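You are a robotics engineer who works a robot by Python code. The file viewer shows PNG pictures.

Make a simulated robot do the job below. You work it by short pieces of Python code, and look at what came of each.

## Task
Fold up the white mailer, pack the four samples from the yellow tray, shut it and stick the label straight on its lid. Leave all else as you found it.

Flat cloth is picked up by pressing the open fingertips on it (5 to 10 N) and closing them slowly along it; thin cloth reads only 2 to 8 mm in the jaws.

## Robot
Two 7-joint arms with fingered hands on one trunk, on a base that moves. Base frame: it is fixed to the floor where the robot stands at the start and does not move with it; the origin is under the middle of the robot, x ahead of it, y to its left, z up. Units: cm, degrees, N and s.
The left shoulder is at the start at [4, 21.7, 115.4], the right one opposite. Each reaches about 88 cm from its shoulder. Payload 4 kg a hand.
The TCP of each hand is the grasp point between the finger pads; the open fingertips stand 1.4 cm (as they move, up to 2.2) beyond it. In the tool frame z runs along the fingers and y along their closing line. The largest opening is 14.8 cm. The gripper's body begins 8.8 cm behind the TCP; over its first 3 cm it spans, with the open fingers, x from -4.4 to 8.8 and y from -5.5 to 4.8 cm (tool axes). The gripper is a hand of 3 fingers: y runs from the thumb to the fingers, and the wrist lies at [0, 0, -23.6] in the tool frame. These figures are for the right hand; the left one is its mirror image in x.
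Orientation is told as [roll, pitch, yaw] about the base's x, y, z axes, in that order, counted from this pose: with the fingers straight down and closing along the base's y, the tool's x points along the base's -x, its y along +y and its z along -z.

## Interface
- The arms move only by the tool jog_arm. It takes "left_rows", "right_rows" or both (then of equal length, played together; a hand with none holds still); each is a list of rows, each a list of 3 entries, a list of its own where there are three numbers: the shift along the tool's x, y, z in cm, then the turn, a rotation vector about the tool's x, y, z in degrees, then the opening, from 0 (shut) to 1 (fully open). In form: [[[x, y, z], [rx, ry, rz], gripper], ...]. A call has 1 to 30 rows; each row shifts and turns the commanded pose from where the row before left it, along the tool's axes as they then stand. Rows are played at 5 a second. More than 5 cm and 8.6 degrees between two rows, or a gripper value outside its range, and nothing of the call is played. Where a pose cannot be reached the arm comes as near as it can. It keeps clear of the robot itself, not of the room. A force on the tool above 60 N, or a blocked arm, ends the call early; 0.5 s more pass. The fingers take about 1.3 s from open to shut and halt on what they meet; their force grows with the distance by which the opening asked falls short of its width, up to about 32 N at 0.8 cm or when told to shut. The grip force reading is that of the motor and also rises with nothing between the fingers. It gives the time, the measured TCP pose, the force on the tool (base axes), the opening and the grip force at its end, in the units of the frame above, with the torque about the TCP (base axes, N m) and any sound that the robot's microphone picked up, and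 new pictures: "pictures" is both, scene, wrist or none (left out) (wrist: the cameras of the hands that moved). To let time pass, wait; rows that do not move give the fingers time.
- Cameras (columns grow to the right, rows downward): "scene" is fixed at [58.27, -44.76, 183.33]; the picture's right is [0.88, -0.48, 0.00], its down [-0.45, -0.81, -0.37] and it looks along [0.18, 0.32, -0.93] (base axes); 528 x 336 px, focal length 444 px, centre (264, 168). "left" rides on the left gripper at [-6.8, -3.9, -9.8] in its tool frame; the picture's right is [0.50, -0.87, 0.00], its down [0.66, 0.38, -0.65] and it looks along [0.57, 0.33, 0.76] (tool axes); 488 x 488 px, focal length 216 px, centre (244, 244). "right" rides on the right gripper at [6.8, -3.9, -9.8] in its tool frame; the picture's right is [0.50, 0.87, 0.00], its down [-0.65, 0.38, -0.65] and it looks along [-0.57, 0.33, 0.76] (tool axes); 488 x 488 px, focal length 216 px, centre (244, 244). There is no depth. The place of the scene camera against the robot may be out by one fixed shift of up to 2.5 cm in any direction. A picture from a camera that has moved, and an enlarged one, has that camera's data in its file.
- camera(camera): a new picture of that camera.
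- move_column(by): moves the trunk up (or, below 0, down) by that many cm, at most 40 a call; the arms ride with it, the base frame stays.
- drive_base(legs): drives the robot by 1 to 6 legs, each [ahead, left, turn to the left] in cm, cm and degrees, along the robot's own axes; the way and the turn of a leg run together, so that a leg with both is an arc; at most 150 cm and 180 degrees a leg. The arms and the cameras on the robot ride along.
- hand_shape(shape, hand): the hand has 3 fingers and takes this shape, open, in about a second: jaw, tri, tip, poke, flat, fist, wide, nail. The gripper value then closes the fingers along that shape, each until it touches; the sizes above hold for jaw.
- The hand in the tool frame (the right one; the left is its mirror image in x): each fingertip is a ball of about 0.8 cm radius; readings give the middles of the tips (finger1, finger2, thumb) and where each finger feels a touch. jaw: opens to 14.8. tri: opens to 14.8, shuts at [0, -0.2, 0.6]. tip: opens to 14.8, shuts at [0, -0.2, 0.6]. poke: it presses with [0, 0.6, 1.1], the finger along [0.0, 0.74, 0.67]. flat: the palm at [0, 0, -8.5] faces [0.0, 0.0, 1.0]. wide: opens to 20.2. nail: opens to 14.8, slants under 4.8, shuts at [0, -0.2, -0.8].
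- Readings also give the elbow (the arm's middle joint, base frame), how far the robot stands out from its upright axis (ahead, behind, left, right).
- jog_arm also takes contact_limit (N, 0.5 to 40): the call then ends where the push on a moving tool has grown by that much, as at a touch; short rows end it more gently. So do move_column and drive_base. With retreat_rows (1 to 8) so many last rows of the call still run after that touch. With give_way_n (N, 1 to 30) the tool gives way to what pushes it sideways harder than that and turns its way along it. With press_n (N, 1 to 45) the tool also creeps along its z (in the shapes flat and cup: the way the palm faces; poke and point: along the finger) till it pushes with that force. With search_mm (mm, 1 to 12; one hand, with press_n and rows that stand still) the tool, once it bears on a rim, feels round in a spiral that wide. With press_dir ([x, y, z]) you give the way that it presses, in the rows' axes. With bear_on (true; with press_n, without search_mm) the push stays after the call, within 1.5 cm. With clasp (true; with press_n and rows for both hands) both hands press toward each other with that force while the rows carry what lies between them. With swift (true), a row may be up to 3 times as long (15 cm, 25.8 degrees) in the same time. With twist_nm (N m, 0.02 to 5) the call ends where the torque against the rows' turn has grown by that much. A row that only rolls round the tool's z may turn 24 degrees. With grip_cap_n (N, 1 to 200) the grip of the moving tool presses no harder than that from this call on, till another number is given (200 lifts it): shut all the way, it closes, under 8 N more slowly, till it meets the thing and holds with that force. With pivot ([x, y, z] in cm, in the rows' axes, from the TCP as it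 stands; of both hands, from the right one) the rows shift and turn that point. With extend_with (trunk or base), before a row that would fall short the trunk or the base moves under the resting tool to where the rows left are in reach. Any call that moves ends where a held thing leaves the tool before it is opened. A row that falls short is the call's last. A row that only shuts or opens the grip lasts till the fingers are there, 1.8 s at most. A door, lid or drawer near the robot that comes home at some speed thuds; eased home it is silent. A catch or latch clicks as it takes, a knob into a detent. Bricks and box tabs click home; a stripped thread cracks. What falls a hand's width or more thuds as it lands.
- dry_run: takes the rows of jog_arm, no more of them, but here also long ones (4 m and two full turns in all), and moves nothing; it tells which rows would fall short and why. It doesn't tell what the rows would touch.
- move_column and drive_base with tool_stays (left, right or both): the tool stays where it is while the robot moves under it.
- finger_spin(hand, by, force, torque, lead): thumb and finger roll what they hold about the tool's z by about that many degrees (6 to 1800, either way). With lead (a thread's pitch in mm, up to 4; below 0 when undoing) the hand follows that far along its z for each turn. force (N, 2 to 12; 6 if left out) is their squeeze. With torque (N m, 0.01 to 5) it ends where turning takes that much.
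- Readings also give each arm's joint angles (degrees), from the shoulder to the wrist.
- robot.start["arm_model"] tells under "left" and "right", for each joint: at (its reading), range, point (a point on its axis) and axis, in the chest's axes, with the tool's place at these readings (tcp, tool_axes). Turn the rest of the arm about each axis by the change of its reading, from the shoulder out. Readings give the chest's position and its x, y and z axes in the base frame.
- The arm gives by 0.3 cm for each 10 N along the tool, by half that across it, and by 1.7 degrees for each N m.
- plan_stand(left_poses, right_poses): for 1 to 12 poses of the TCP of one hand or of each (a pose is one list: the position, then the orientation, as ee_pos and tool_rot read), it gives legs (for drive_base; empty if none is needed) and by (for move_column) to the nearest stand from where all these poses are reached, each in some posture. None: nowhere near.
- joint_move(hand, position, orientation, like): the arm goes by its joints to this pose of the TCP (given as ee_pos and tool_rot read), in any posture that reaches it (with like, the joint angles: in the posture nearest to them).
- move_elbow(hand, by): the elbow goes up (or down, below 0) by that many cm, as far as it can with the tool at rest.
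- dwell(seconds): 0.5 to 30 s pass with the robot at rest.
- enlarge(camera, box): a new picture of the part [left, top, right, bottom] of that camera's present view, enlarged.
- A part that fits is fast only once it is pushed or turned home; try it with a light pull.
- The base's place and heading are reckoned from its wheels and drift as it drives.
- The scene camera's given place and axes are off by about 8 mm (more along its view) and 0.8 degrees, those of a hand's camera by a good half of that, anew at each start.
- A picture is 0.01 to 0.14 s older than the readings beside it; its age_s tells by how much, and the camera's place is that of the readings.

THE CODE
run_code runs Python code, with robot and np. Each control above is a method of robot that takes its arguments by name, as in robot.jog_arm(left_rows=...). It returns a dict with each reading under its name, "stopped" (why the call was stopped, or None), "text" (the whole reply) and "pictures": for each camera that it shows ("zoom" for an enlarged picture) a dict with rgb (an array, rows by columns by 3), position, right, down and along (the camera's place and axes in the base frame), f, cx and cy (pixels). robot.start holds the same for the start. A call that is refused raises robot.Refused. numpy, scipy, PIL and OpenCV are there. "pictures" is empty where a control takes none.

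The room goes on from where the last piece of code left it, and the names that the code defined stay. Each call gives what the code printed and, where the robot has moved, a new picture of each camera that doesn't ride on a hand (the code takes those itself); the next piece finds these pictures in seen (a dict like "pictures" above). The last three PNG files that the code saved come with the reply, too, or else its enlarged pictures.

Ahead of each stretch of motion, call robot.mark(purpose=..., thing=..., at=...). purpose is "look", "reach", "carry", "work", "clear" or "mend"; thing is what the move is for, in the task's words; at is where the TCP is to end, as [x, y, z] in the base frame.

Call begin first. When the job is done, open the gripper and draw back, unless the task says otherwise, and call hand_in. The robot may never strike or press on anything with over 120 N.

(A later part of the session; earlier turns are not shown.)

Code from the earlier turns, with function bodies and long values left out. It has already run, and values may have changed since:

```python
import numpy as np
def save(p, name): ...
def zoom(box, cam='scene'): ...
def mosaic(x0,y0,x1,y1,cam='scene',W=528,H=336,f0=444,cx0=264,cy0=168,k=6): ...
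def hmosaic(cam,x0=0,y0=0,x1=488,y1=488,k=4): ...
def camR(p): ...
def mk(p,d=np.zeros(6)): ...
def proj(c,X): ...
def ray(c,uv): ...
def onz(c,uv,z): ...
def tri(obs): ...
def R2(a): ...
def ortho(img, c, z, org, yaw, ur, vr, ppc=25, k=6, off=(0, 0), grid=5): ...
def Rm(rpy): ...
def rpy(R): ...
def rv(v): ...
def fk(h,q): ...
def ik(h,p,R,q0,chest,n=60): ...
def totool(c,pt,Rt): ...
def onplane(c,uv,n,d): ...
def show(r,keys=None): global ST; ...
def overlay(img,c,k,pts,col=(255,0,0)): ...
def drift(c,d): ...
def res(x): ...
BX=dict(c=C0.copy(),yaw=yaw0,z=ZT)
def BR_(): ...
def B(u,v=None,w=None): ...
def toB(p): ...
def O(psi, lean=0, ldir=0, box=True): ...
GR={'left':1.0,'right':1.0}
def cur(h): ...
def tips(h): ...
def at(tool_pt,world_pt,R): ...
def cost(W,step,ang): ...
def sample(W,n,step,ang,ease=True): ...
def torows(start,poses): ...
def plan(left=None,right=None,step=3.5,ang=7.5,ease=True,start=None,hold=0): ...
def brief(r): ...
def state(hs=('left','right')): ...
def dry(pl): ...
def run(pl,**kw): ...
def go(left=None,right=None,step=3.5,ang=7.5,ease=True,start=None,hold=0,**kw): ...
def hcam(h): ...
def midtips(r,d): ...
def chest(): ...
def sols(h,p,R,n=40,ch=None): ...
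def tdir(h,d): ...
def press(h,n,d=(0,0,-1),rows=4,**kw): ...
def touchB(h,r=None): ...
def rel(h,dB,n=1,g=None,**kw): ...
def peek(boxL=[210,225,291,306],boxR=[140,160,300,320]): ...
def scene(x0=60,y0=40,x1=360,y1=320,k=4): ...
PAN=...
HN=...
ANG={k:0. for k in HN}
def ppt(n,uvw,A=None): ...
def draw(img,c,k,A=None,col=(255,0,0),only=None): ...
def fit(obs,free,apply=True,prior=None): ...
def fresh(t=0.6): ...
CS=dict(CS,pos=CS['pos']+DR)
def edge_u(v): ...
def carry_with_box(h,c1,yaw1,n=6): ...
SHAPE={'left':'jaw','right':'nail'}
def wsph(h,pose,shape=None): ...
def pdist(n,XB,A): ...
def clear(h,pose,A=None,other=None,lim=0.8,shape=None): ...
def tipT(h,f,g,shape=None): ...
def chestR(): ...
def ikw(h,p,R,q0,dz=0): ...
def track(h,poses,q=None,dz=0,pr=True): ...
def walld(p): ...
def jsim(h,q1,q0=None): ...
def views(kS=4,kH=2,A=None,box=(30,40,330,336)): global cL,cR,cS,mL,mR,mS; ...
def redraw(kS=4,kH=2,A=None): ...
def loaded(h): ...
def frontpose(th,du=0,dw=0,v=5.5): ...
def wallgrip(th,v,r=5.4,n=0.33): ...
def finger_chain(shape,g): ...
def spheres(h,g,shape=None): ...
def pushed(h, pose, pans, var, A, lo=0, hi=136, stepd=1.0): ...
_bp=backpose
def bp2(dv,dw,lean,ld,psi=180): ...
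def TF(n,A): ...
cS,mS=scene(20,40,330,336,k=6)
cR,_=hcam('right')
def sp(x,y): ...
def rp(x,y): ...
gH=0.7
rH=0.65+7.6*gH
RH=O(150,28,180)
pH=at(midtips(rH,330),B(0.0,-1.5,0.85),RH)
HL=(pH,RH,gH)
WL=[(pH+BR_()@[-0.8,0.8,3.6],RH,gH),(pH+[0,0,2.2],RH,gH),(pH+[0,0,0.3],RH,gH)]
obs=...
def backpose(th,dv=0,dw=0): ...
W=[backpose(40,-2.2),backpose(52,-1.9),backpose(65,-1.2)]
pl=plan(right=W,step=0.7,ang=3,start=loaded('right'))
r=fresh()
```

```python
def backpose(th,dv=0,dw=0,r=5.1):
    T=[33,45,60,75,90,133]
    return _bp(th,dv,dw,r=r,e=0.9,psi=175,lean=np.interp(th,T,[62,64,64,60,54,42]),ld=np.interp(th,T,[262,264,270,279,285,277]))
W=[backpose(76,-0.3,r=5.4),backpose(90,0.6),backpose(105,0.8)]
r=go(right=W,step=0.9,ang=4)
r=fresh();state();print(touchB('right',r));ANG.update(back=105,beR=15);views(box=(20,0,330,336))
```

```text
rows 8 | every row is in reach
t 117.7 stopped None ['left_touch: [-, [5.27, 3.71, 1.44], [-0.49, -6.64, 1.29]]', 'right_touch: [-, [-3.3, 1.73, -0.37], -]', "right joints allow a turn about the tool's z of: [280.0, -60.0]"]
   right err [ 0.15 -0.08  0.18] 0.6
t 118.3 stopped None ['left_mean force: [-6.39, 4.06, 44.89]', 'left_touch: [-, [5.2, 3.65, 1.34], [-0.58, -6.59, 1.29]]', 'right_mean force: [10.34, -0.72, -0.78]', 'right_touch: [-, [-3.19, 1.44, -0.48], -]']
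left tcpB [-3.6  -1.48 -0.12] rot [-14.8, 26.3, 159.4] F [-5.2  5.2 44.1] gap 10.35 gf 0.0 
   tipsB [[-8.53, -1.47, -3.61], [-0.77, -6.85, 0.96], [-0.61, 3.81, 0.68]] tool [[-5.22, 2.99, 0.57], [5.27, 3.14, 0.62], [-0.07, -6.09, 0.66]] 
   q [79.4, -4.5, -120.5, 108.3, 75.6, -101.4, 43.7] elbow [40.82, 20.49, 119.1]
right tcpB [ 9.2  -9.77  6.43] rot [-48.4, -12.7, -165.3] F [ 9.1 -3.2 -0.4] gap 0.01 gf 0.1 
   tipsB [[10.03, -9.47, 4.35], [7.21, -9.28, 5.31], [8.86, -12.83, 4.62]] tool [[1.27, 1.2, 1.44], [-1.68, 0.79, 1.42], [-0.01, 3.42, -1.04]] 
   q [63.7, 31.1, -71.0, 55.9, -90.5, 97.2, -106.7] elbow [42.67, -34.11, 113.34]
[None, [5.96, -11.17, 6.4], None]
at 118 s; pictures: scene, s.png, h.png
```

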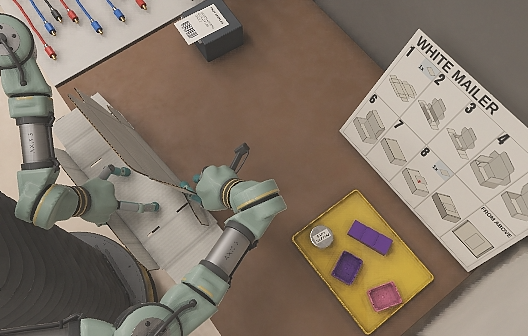

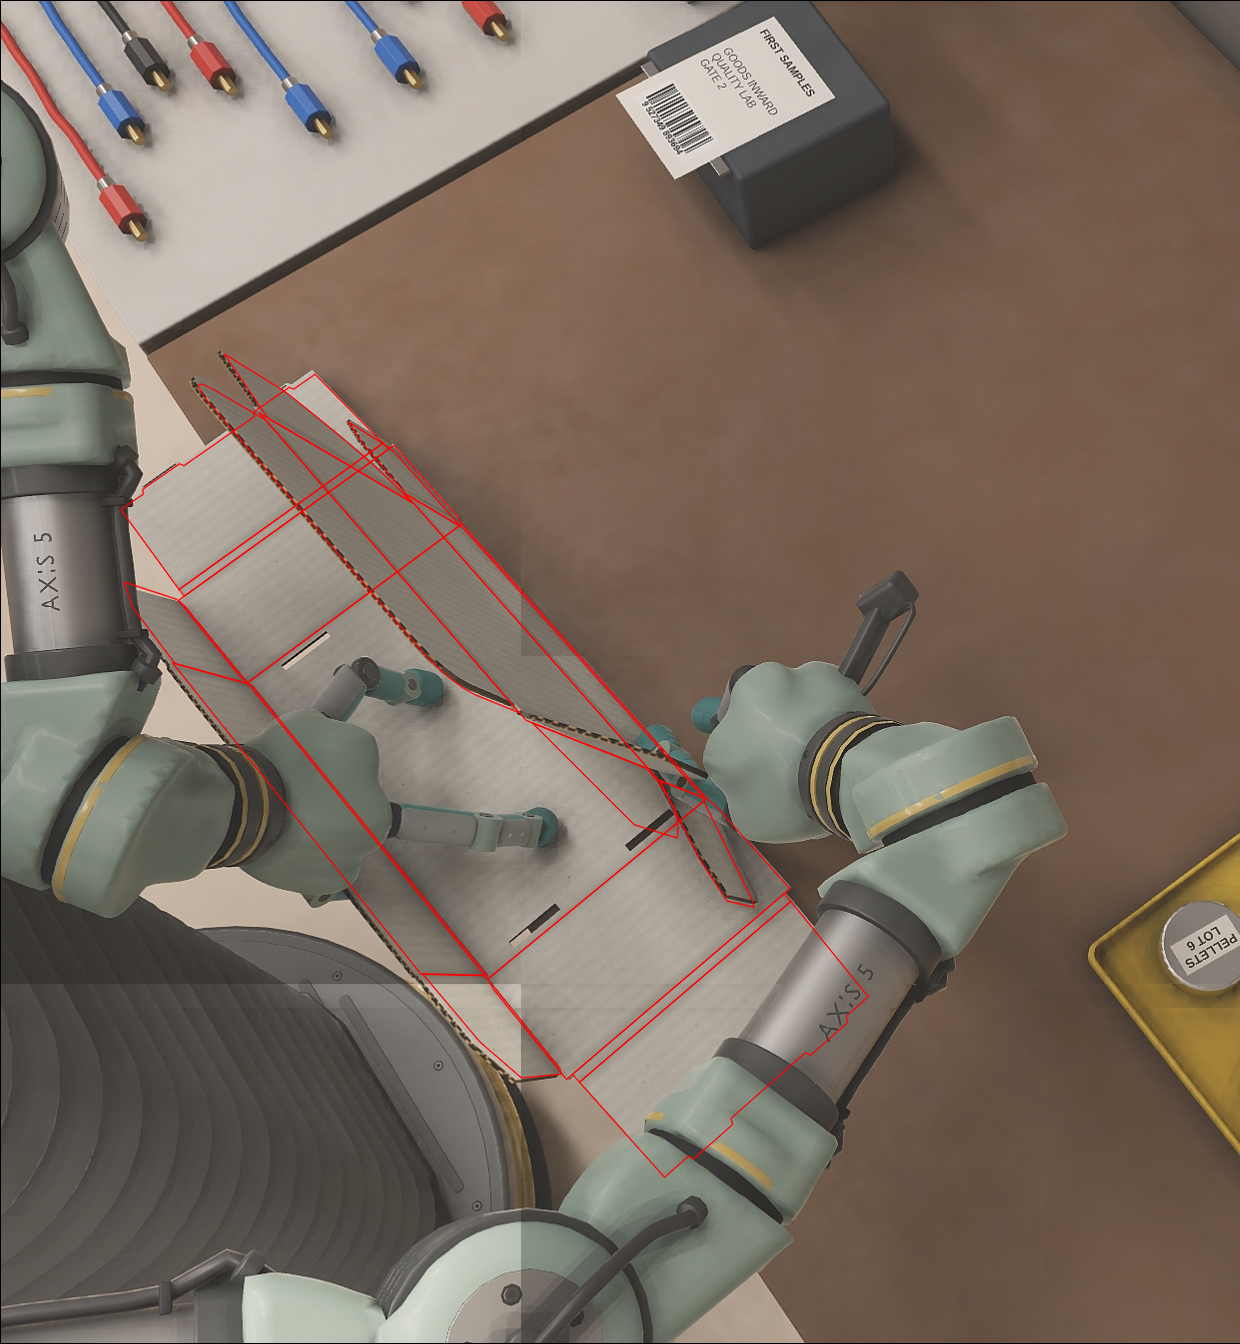

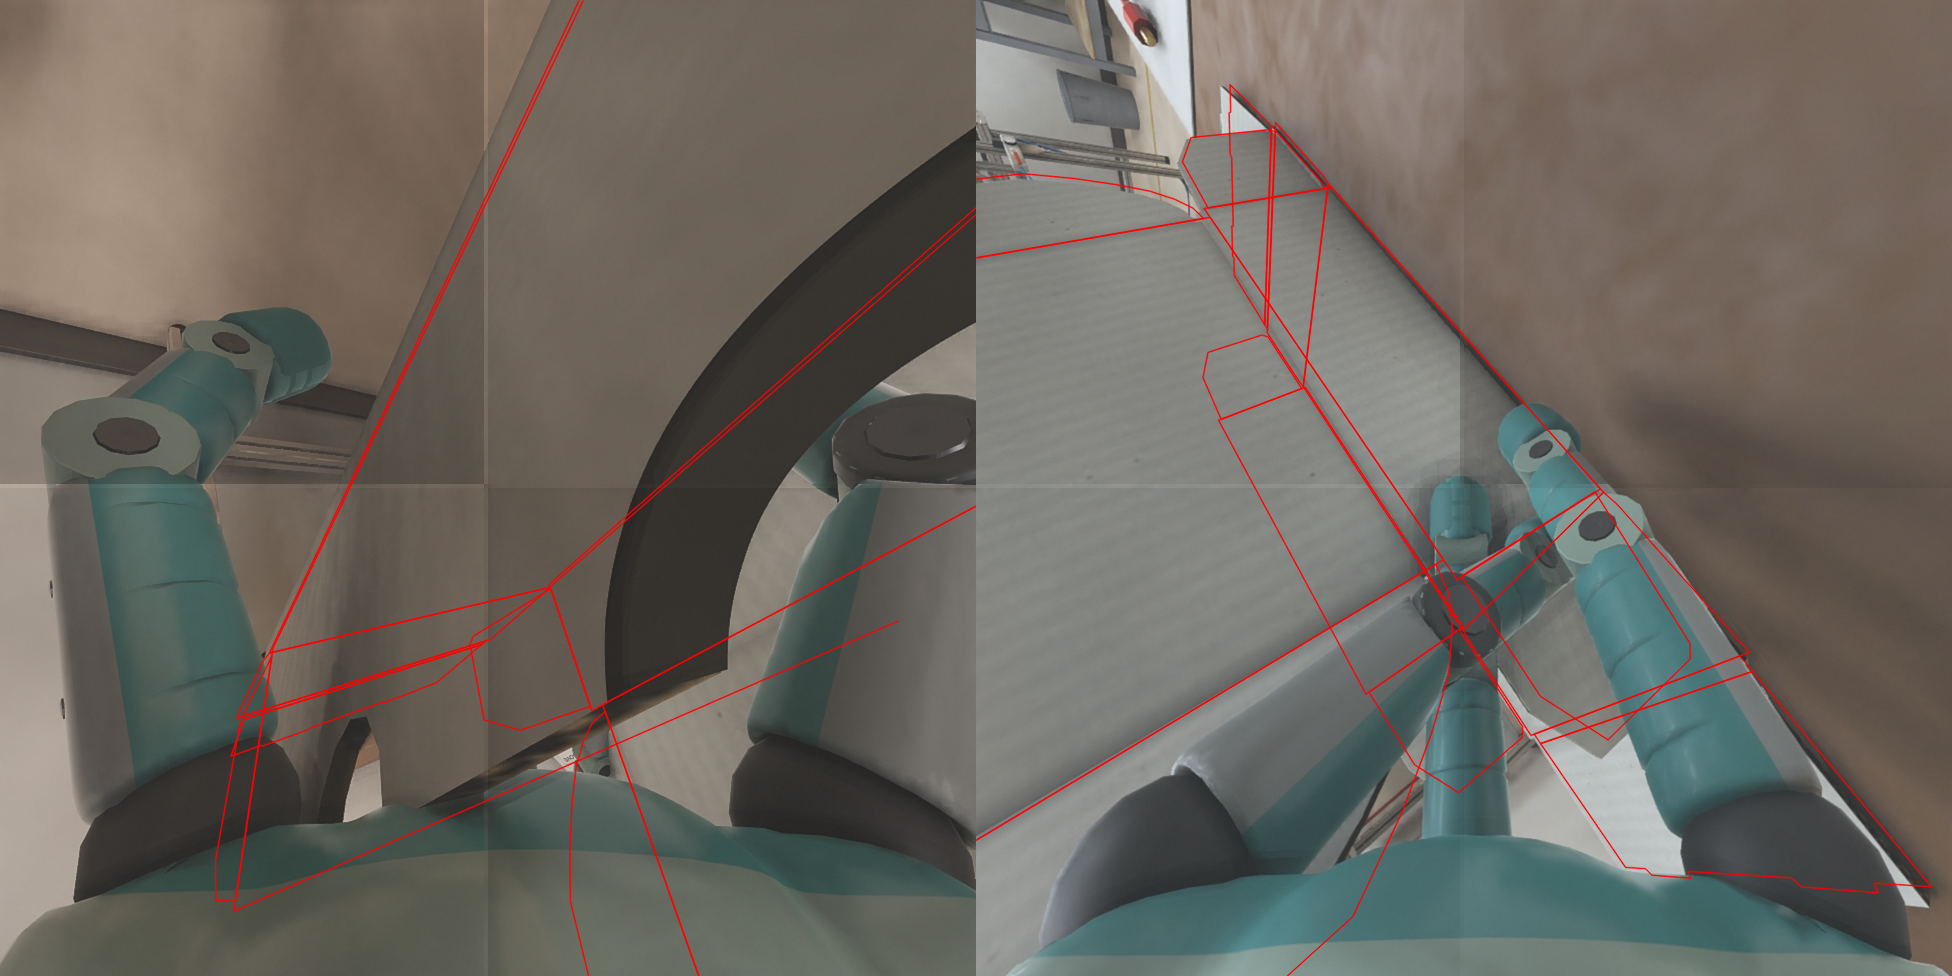

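```python
print(BX, ANG, GR, SHAPE)
print(PAN); print(HN)
views()
```

```text
{'c': array([49.06440701,  0.66156673]), 'yaw': np.float64(13.313327487035583), 'z': np.float64(86.33548127929846)} {'front': 73, 'back': 105, 'lid': 0, 'tuck': 0.0, 'feL': 0.0, 'beL': 0.0, 'outL': 0, 'topL': 0.0, 'inL': 0.0, 'wingL': 0.0, 'feR': 0, 'beR': 15, 'outR': 0, 'topR': 0.0, 'inR': 0.0, 'wingR': 0.0, 'tilt': 0, 'roll': 0, 'dz': 0} {'left': 0.7, 'right': 1.0} {'left': 'jaw', 'right': 'flat'}
{'base': [(-7.65, -11.7), (-7.65, 11.7), (7.65, 11.7), (7.65, -11.7)], 'front': [(-7.65, -11.5), (-7.65, 11.5), (-14.64, 11.5), (-14.64, -11.5)], 'back': [(7.65, -11.5), (7.65, 11.5), (14.64, 11.5), (14.64, -11.5)], 'lid': [(14.64, -10.67), (14.64, 10.67), (29.57, 10.67), (29.57, -10.67)], 'tuck': [(29.57, -10.18), (29.57, 10.18), (33.8, 10.18), (34.7, 10.0), (35.4, 9.55), (35.85, 8.8), (36.03, 8.0), (36.03, -8.0), (35.85, -8.8), (35.4, -9.55), (34.7, -10.0), (33.8, -10.18)], 'feL': [(-7.95, 11.5), (-7.95, 18.2), (-8.32, 18.62), (-12.88, 18.62), (-14.16, 16.14), (-14.45, 11.5)], 'beL': [(7.95, 11.5), (7.95, 18.2), (8.32, 18.62), (12.88, 18.62), (14.16, 16.14), (14.45, 11.5)], 'outL': [(-7.65, 11.7), (-7.75, 12.4), (-7.75, 18.87), (7.75, 18.87), (7.75, 12.4), (7.65, 11.7)], 'topL': [(-7.35, 18.87), (-7.33, 19.45), (7.33, 19.45), (7.35, 18.87)], 'inL': [(-7.33, 19.45), (-7.03, 26.33), (-5.45, 26.33), (-5.3, 26.63), (-2.7, 26.63), (-2.55, 26.33), (2.55, 26.33), (2.7, 26.63), (5.3, 26.63), (5.45, 26.33), (7.03, 26.33), (7.33, 19.45)], 'wingL': [(14.95, 10.67), (15.12, 11.7), (15.65, 12.7), (16.5, 13.75), (17.75, 14.75), (19.3, 15.78), (21.24, 16.8), (26.73, 16.8), (28.9, 10.67)], 'feR': [(-7.95, -11.5), (-7.95, -18.2), (-8.32, -18.62), (-12.88, -18.62), (-14.16, -16.14), (-14.45, -11.5)], 'beR': [(7.95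, -11.5), (7.95, -18.2), (8.32, -18.62), (12.88, -18.62), (14.16, -16.14), (14.45, -11.5)], 'outR': [(-7.65, -11.7), (-7.75, -12.4), (-7.75, -18.87), (7.75, -18.87), (7.75, -12.4), (7.65, -11.7)], 'topR': [(-7.35, -18.87), (-7.33, -19.45), (7.33, -19.45), (7.35, -18.87)], 'inR': [(-7.33, -19.45), (-7.03, -26.33), (-5.45, -26.33), (-5.3, -26.63), (-2.7, -26.63), (-2.55, -26.33), (2.55, -26.33), (2.7, -26.63), (5.3, -26.63), (5.45, -26.33), (7.03, -26.33), (7.33, -19.45)], 'wingR': [(14.95, -10.67), (15.12, -11.7), (15.65, -12.7), (16.5, -13.75), (17.75, -14.75), (19.3, -15.78), (21.24, -16.8), (26.73, -16.8), (28.9, -10.67)]}
{'front': ('base', (-7.65, 0), (0, 1)), 'back': ('base', (7.65, 0), (0, -1)), 'lid': ('back', (14.64, 0), (0, -1)), 'tuck': ('lid', (29.57, 0), (0, -1)), 'feL': ('front', (0, 11.5), (1, 0)), 'beL': ('back', (0, 11.5), (1, 0)), 'outL': ('base', (0, 11.7), (1, 0)), 'topL': ('outL', (0, 18.87), (1, 0)), 'inL': ('topL', (0, 19.45), (1, 0)), 'wingL': ('lid', (0, 10.67), (1, 0)), 'feR': ('front', (0, -11.5), (-1, 0)), 'beR': ('back', (0, -11.5), (-1, 0)), 'outR': ('base', (0, -11.7), (-1, 0)), 'topR': ('outR', (0, -18.87), (-1, 0)), 'inR': ('topR', (0, -19.45), (-1, 0)), 'wingR': ('lid', (0, -10.67), (-1, 0))}
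at 118 s; pictures: s.png, h.png
```

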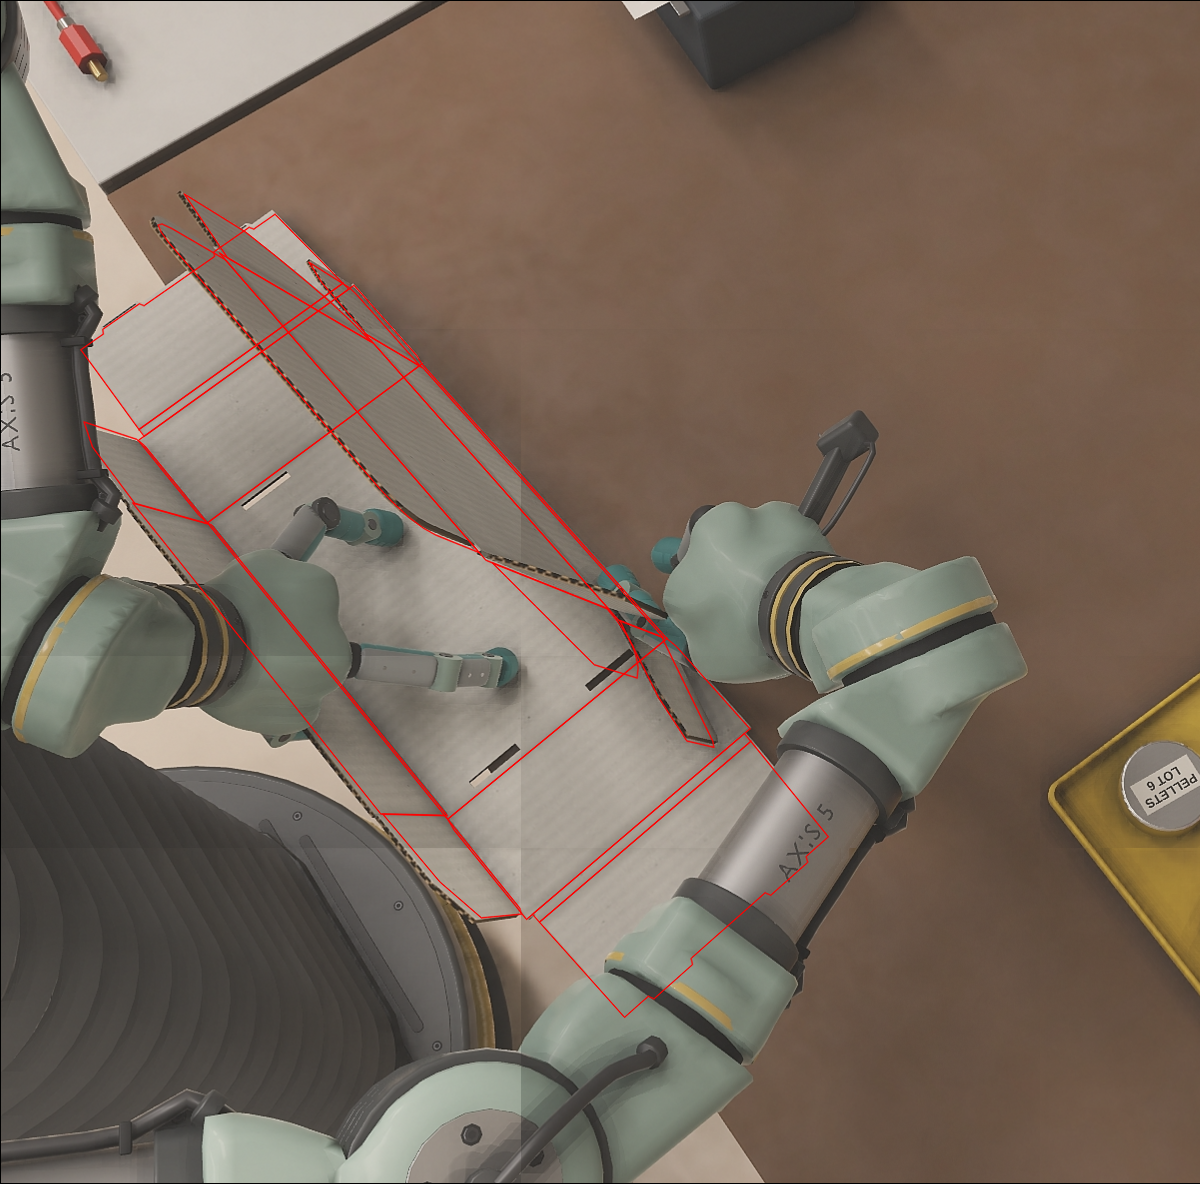

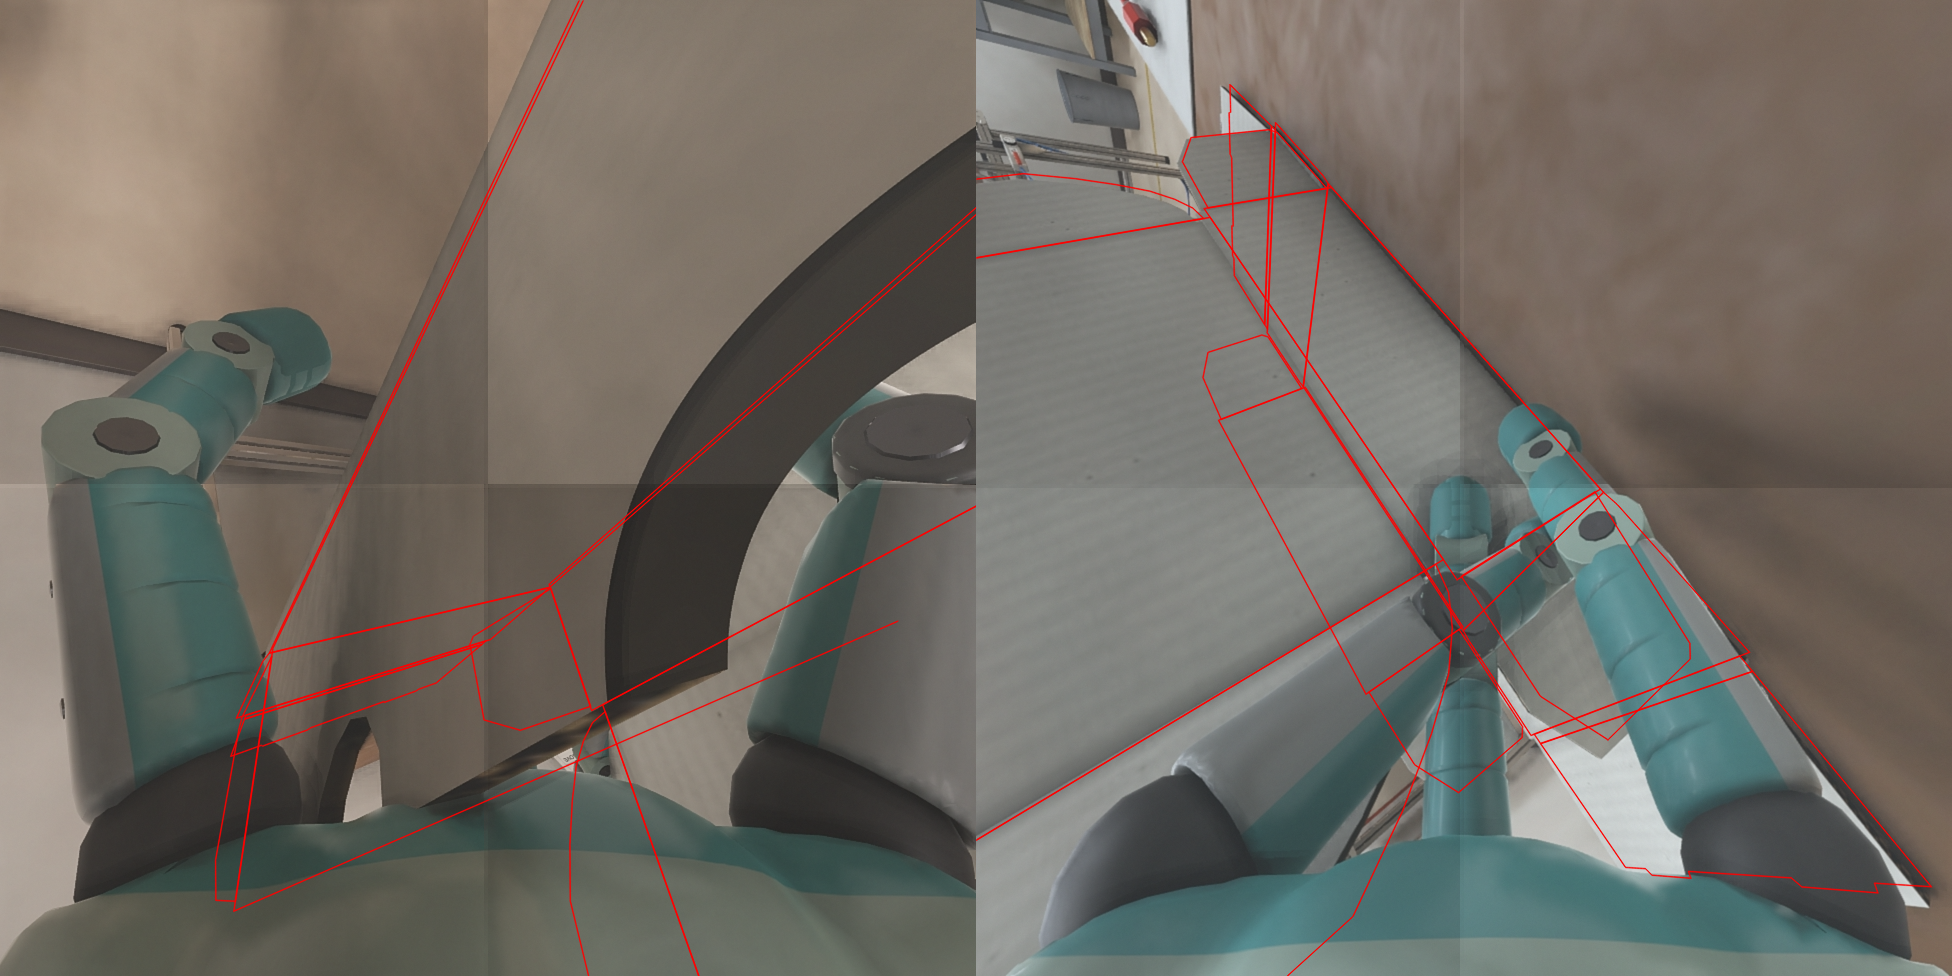

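```python
from PIL import Image
c,m=scene(120,120,220,200,k=6)
Image.fromarray(np.asarray(m)).resize((1500,1200),Image.LANCZOS).save('a.png')
z=robot.enlarge(camera='right',box=[170,270,330,430])['pictures']['zoom']['rgb']
Image.fromarray(z).resize((1100,1100),Image.LANCZOS).save('b.png')
```

```text
at 118 s; pictures: a.png, b.png
```

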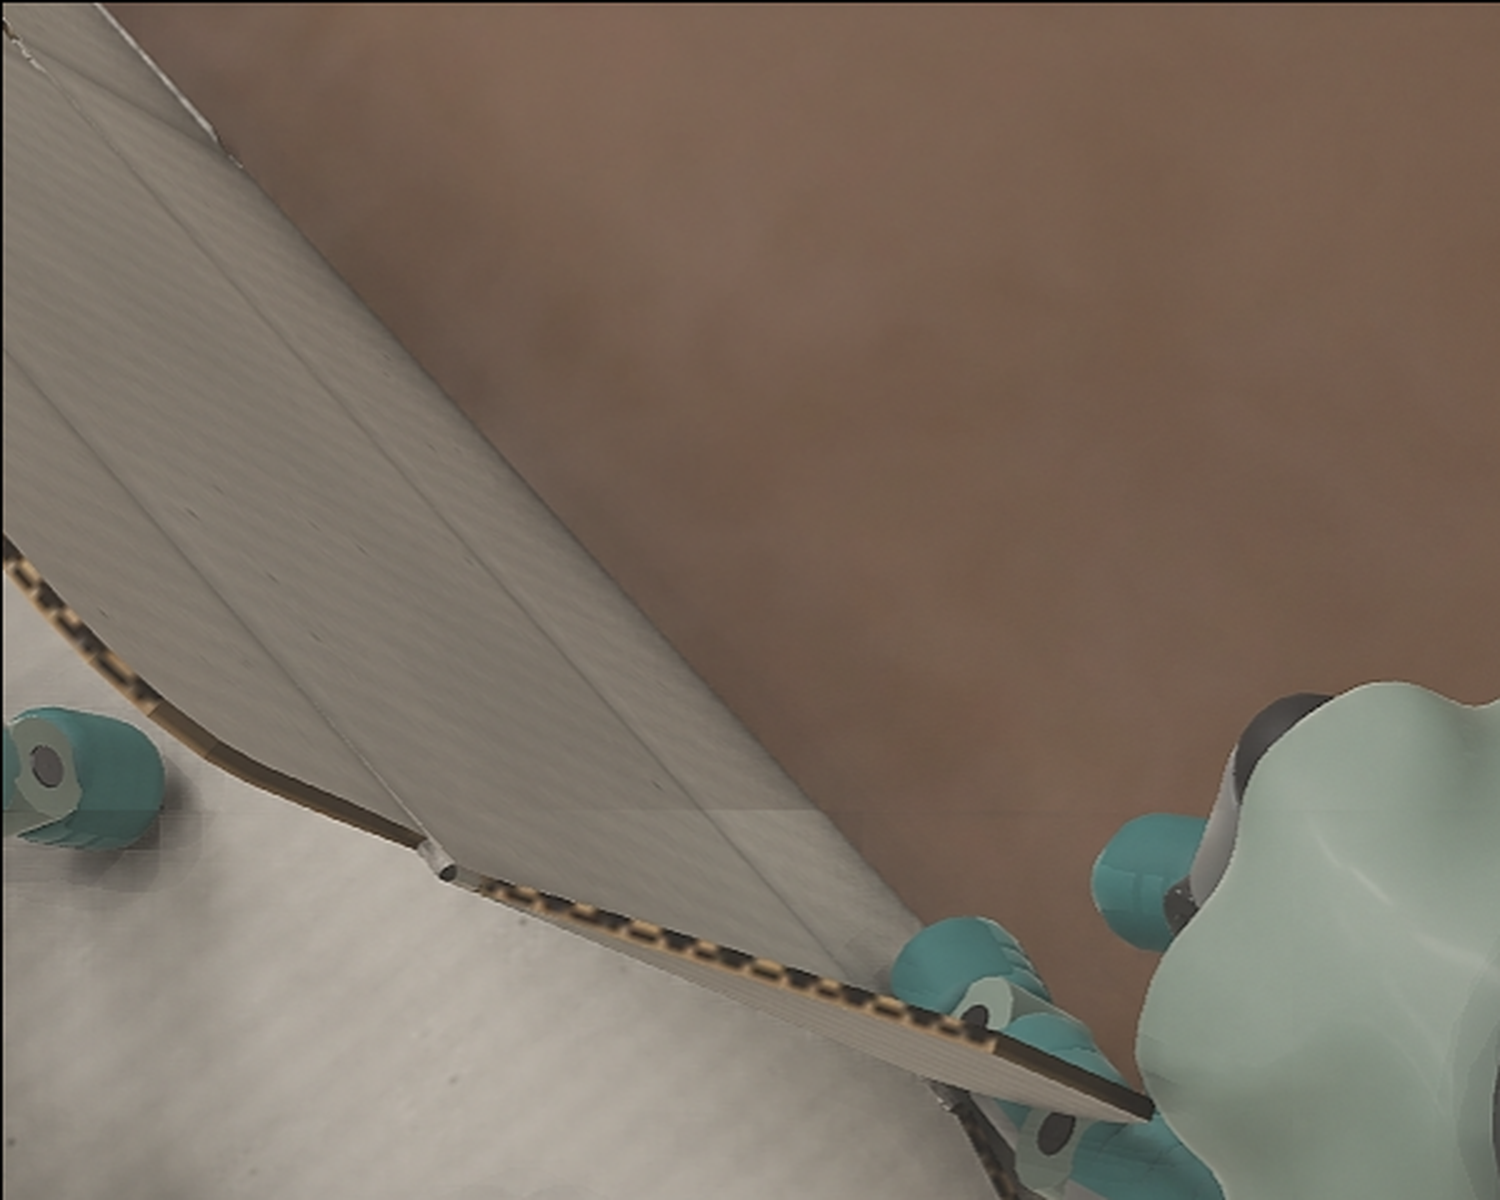

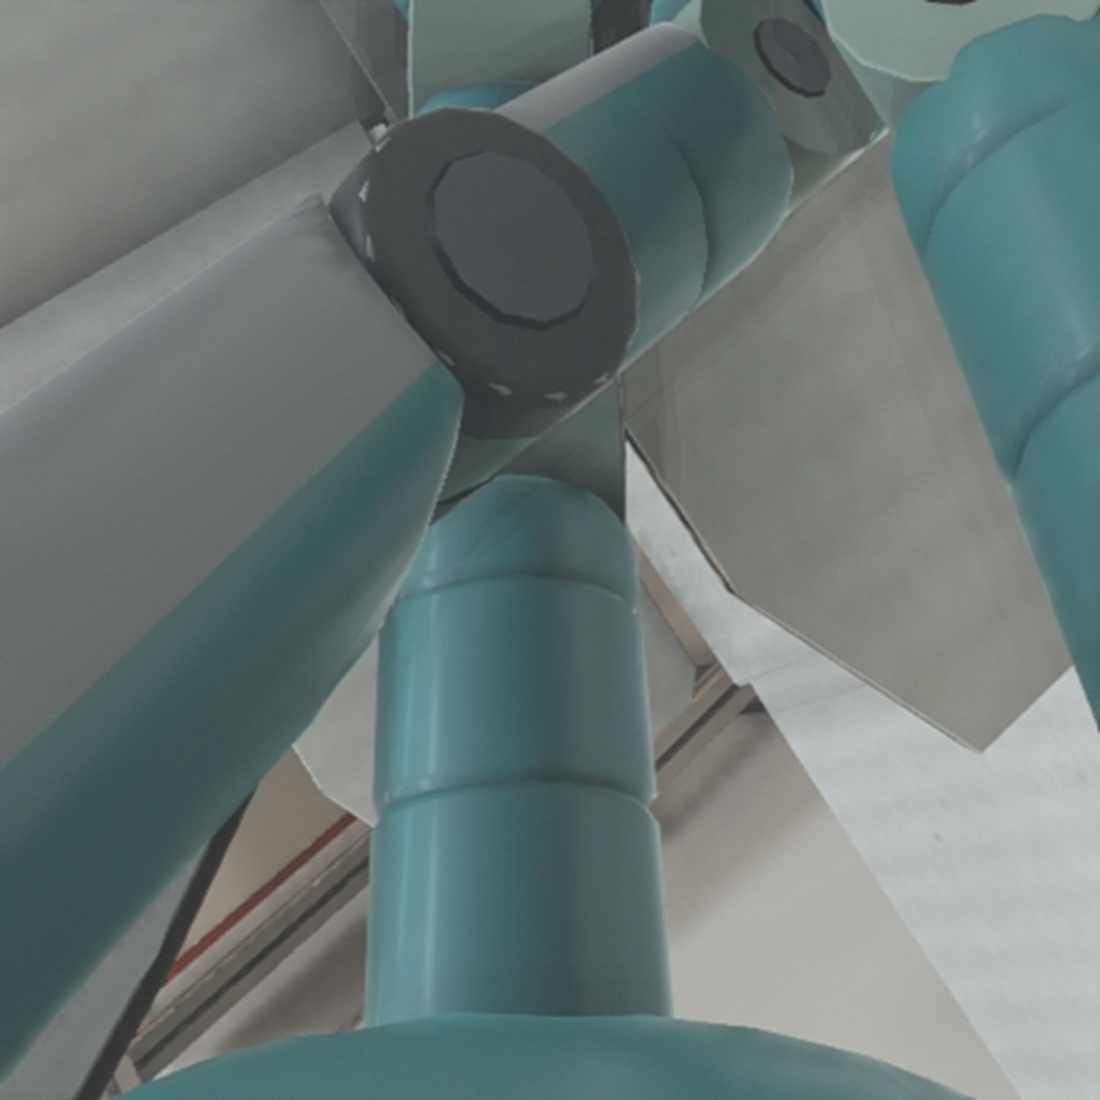

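```python
c0=dict(CS,cx=CS['cx']-120,cy=CS['cy']-120)
fit([('wingR',(26.73,-16.8),c0,(995,1040),15),('wingR',(21.24,-16.8),c0,(1152,1110),15),('lid',(29.57,-10.67),c0,(447,872),15)],['wingR','back'])
print(clear('right',cur('right'),lim=1.5))
p,R,g=cur('right')
for uv in PAN['wingR']:
    print(uv,(R.T@(B(ppt('wingR',uv))-p)).round(1))
for uv in PAN['beR']:
    print('ear',uv,ppt('beR',uv).round(2),(R.T@(B(ppt('beR',uv))-p)).round(1))
redraw()
```

```text
{'wingR': np.float64(-33.59), 'back': np.float64(105.53)} res cm [0.32 0.28 0.53]
f2t~back 0.2o, f2~lid 0.6o, f2~beR 0.5o, f2~wingR -0.4o
(14.95, -10.67) [-3.6  0.8 -0.4]
(15.12, -11.7) [-3.2  1.1 -1.4]
(15.65, -12.7) [-3.   1.1 -2.5]
(16.5, -13.75) [-2.9  0.9 -3.8]
(17.75, -14.75) [-3.   0.5 -5.3]
(19.3, -15.78) [-3.3 -0.2 -7.1]
(21.24, -16.8) [-3.7 -1.1 -9. ]
(26.73, -16.8) [ -6.3  -4.7 -12.2]
(28.9, -10.67) [-10.2  -8.4  -8.5]
ear (7.95, -11.5) [  7.48 -11.47   0.16] [-0.3  6.   3.1]
ear (7.95, -18.2) [  5.81 -17.95  -0.3 ] [-2.  10.9 -1.2]
ear (8.32, -18.62) [  5.6  -18.35   0.03] [-2.3 10.9 -1.6]
ear (12.88, -18.62) [  4.38 -18.35   4.42] [-4.5  7.9 -4.3]
ear (14.16, -16.14) [  4.66 -15.96   5.82] [-4.4  5.2 -3.5]
ear (14.45, -11.5) [  5.74 -11.47   6.43] [-3.4  1.7 -0.7]
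at 118 s; pictures: s.png, h.png
```

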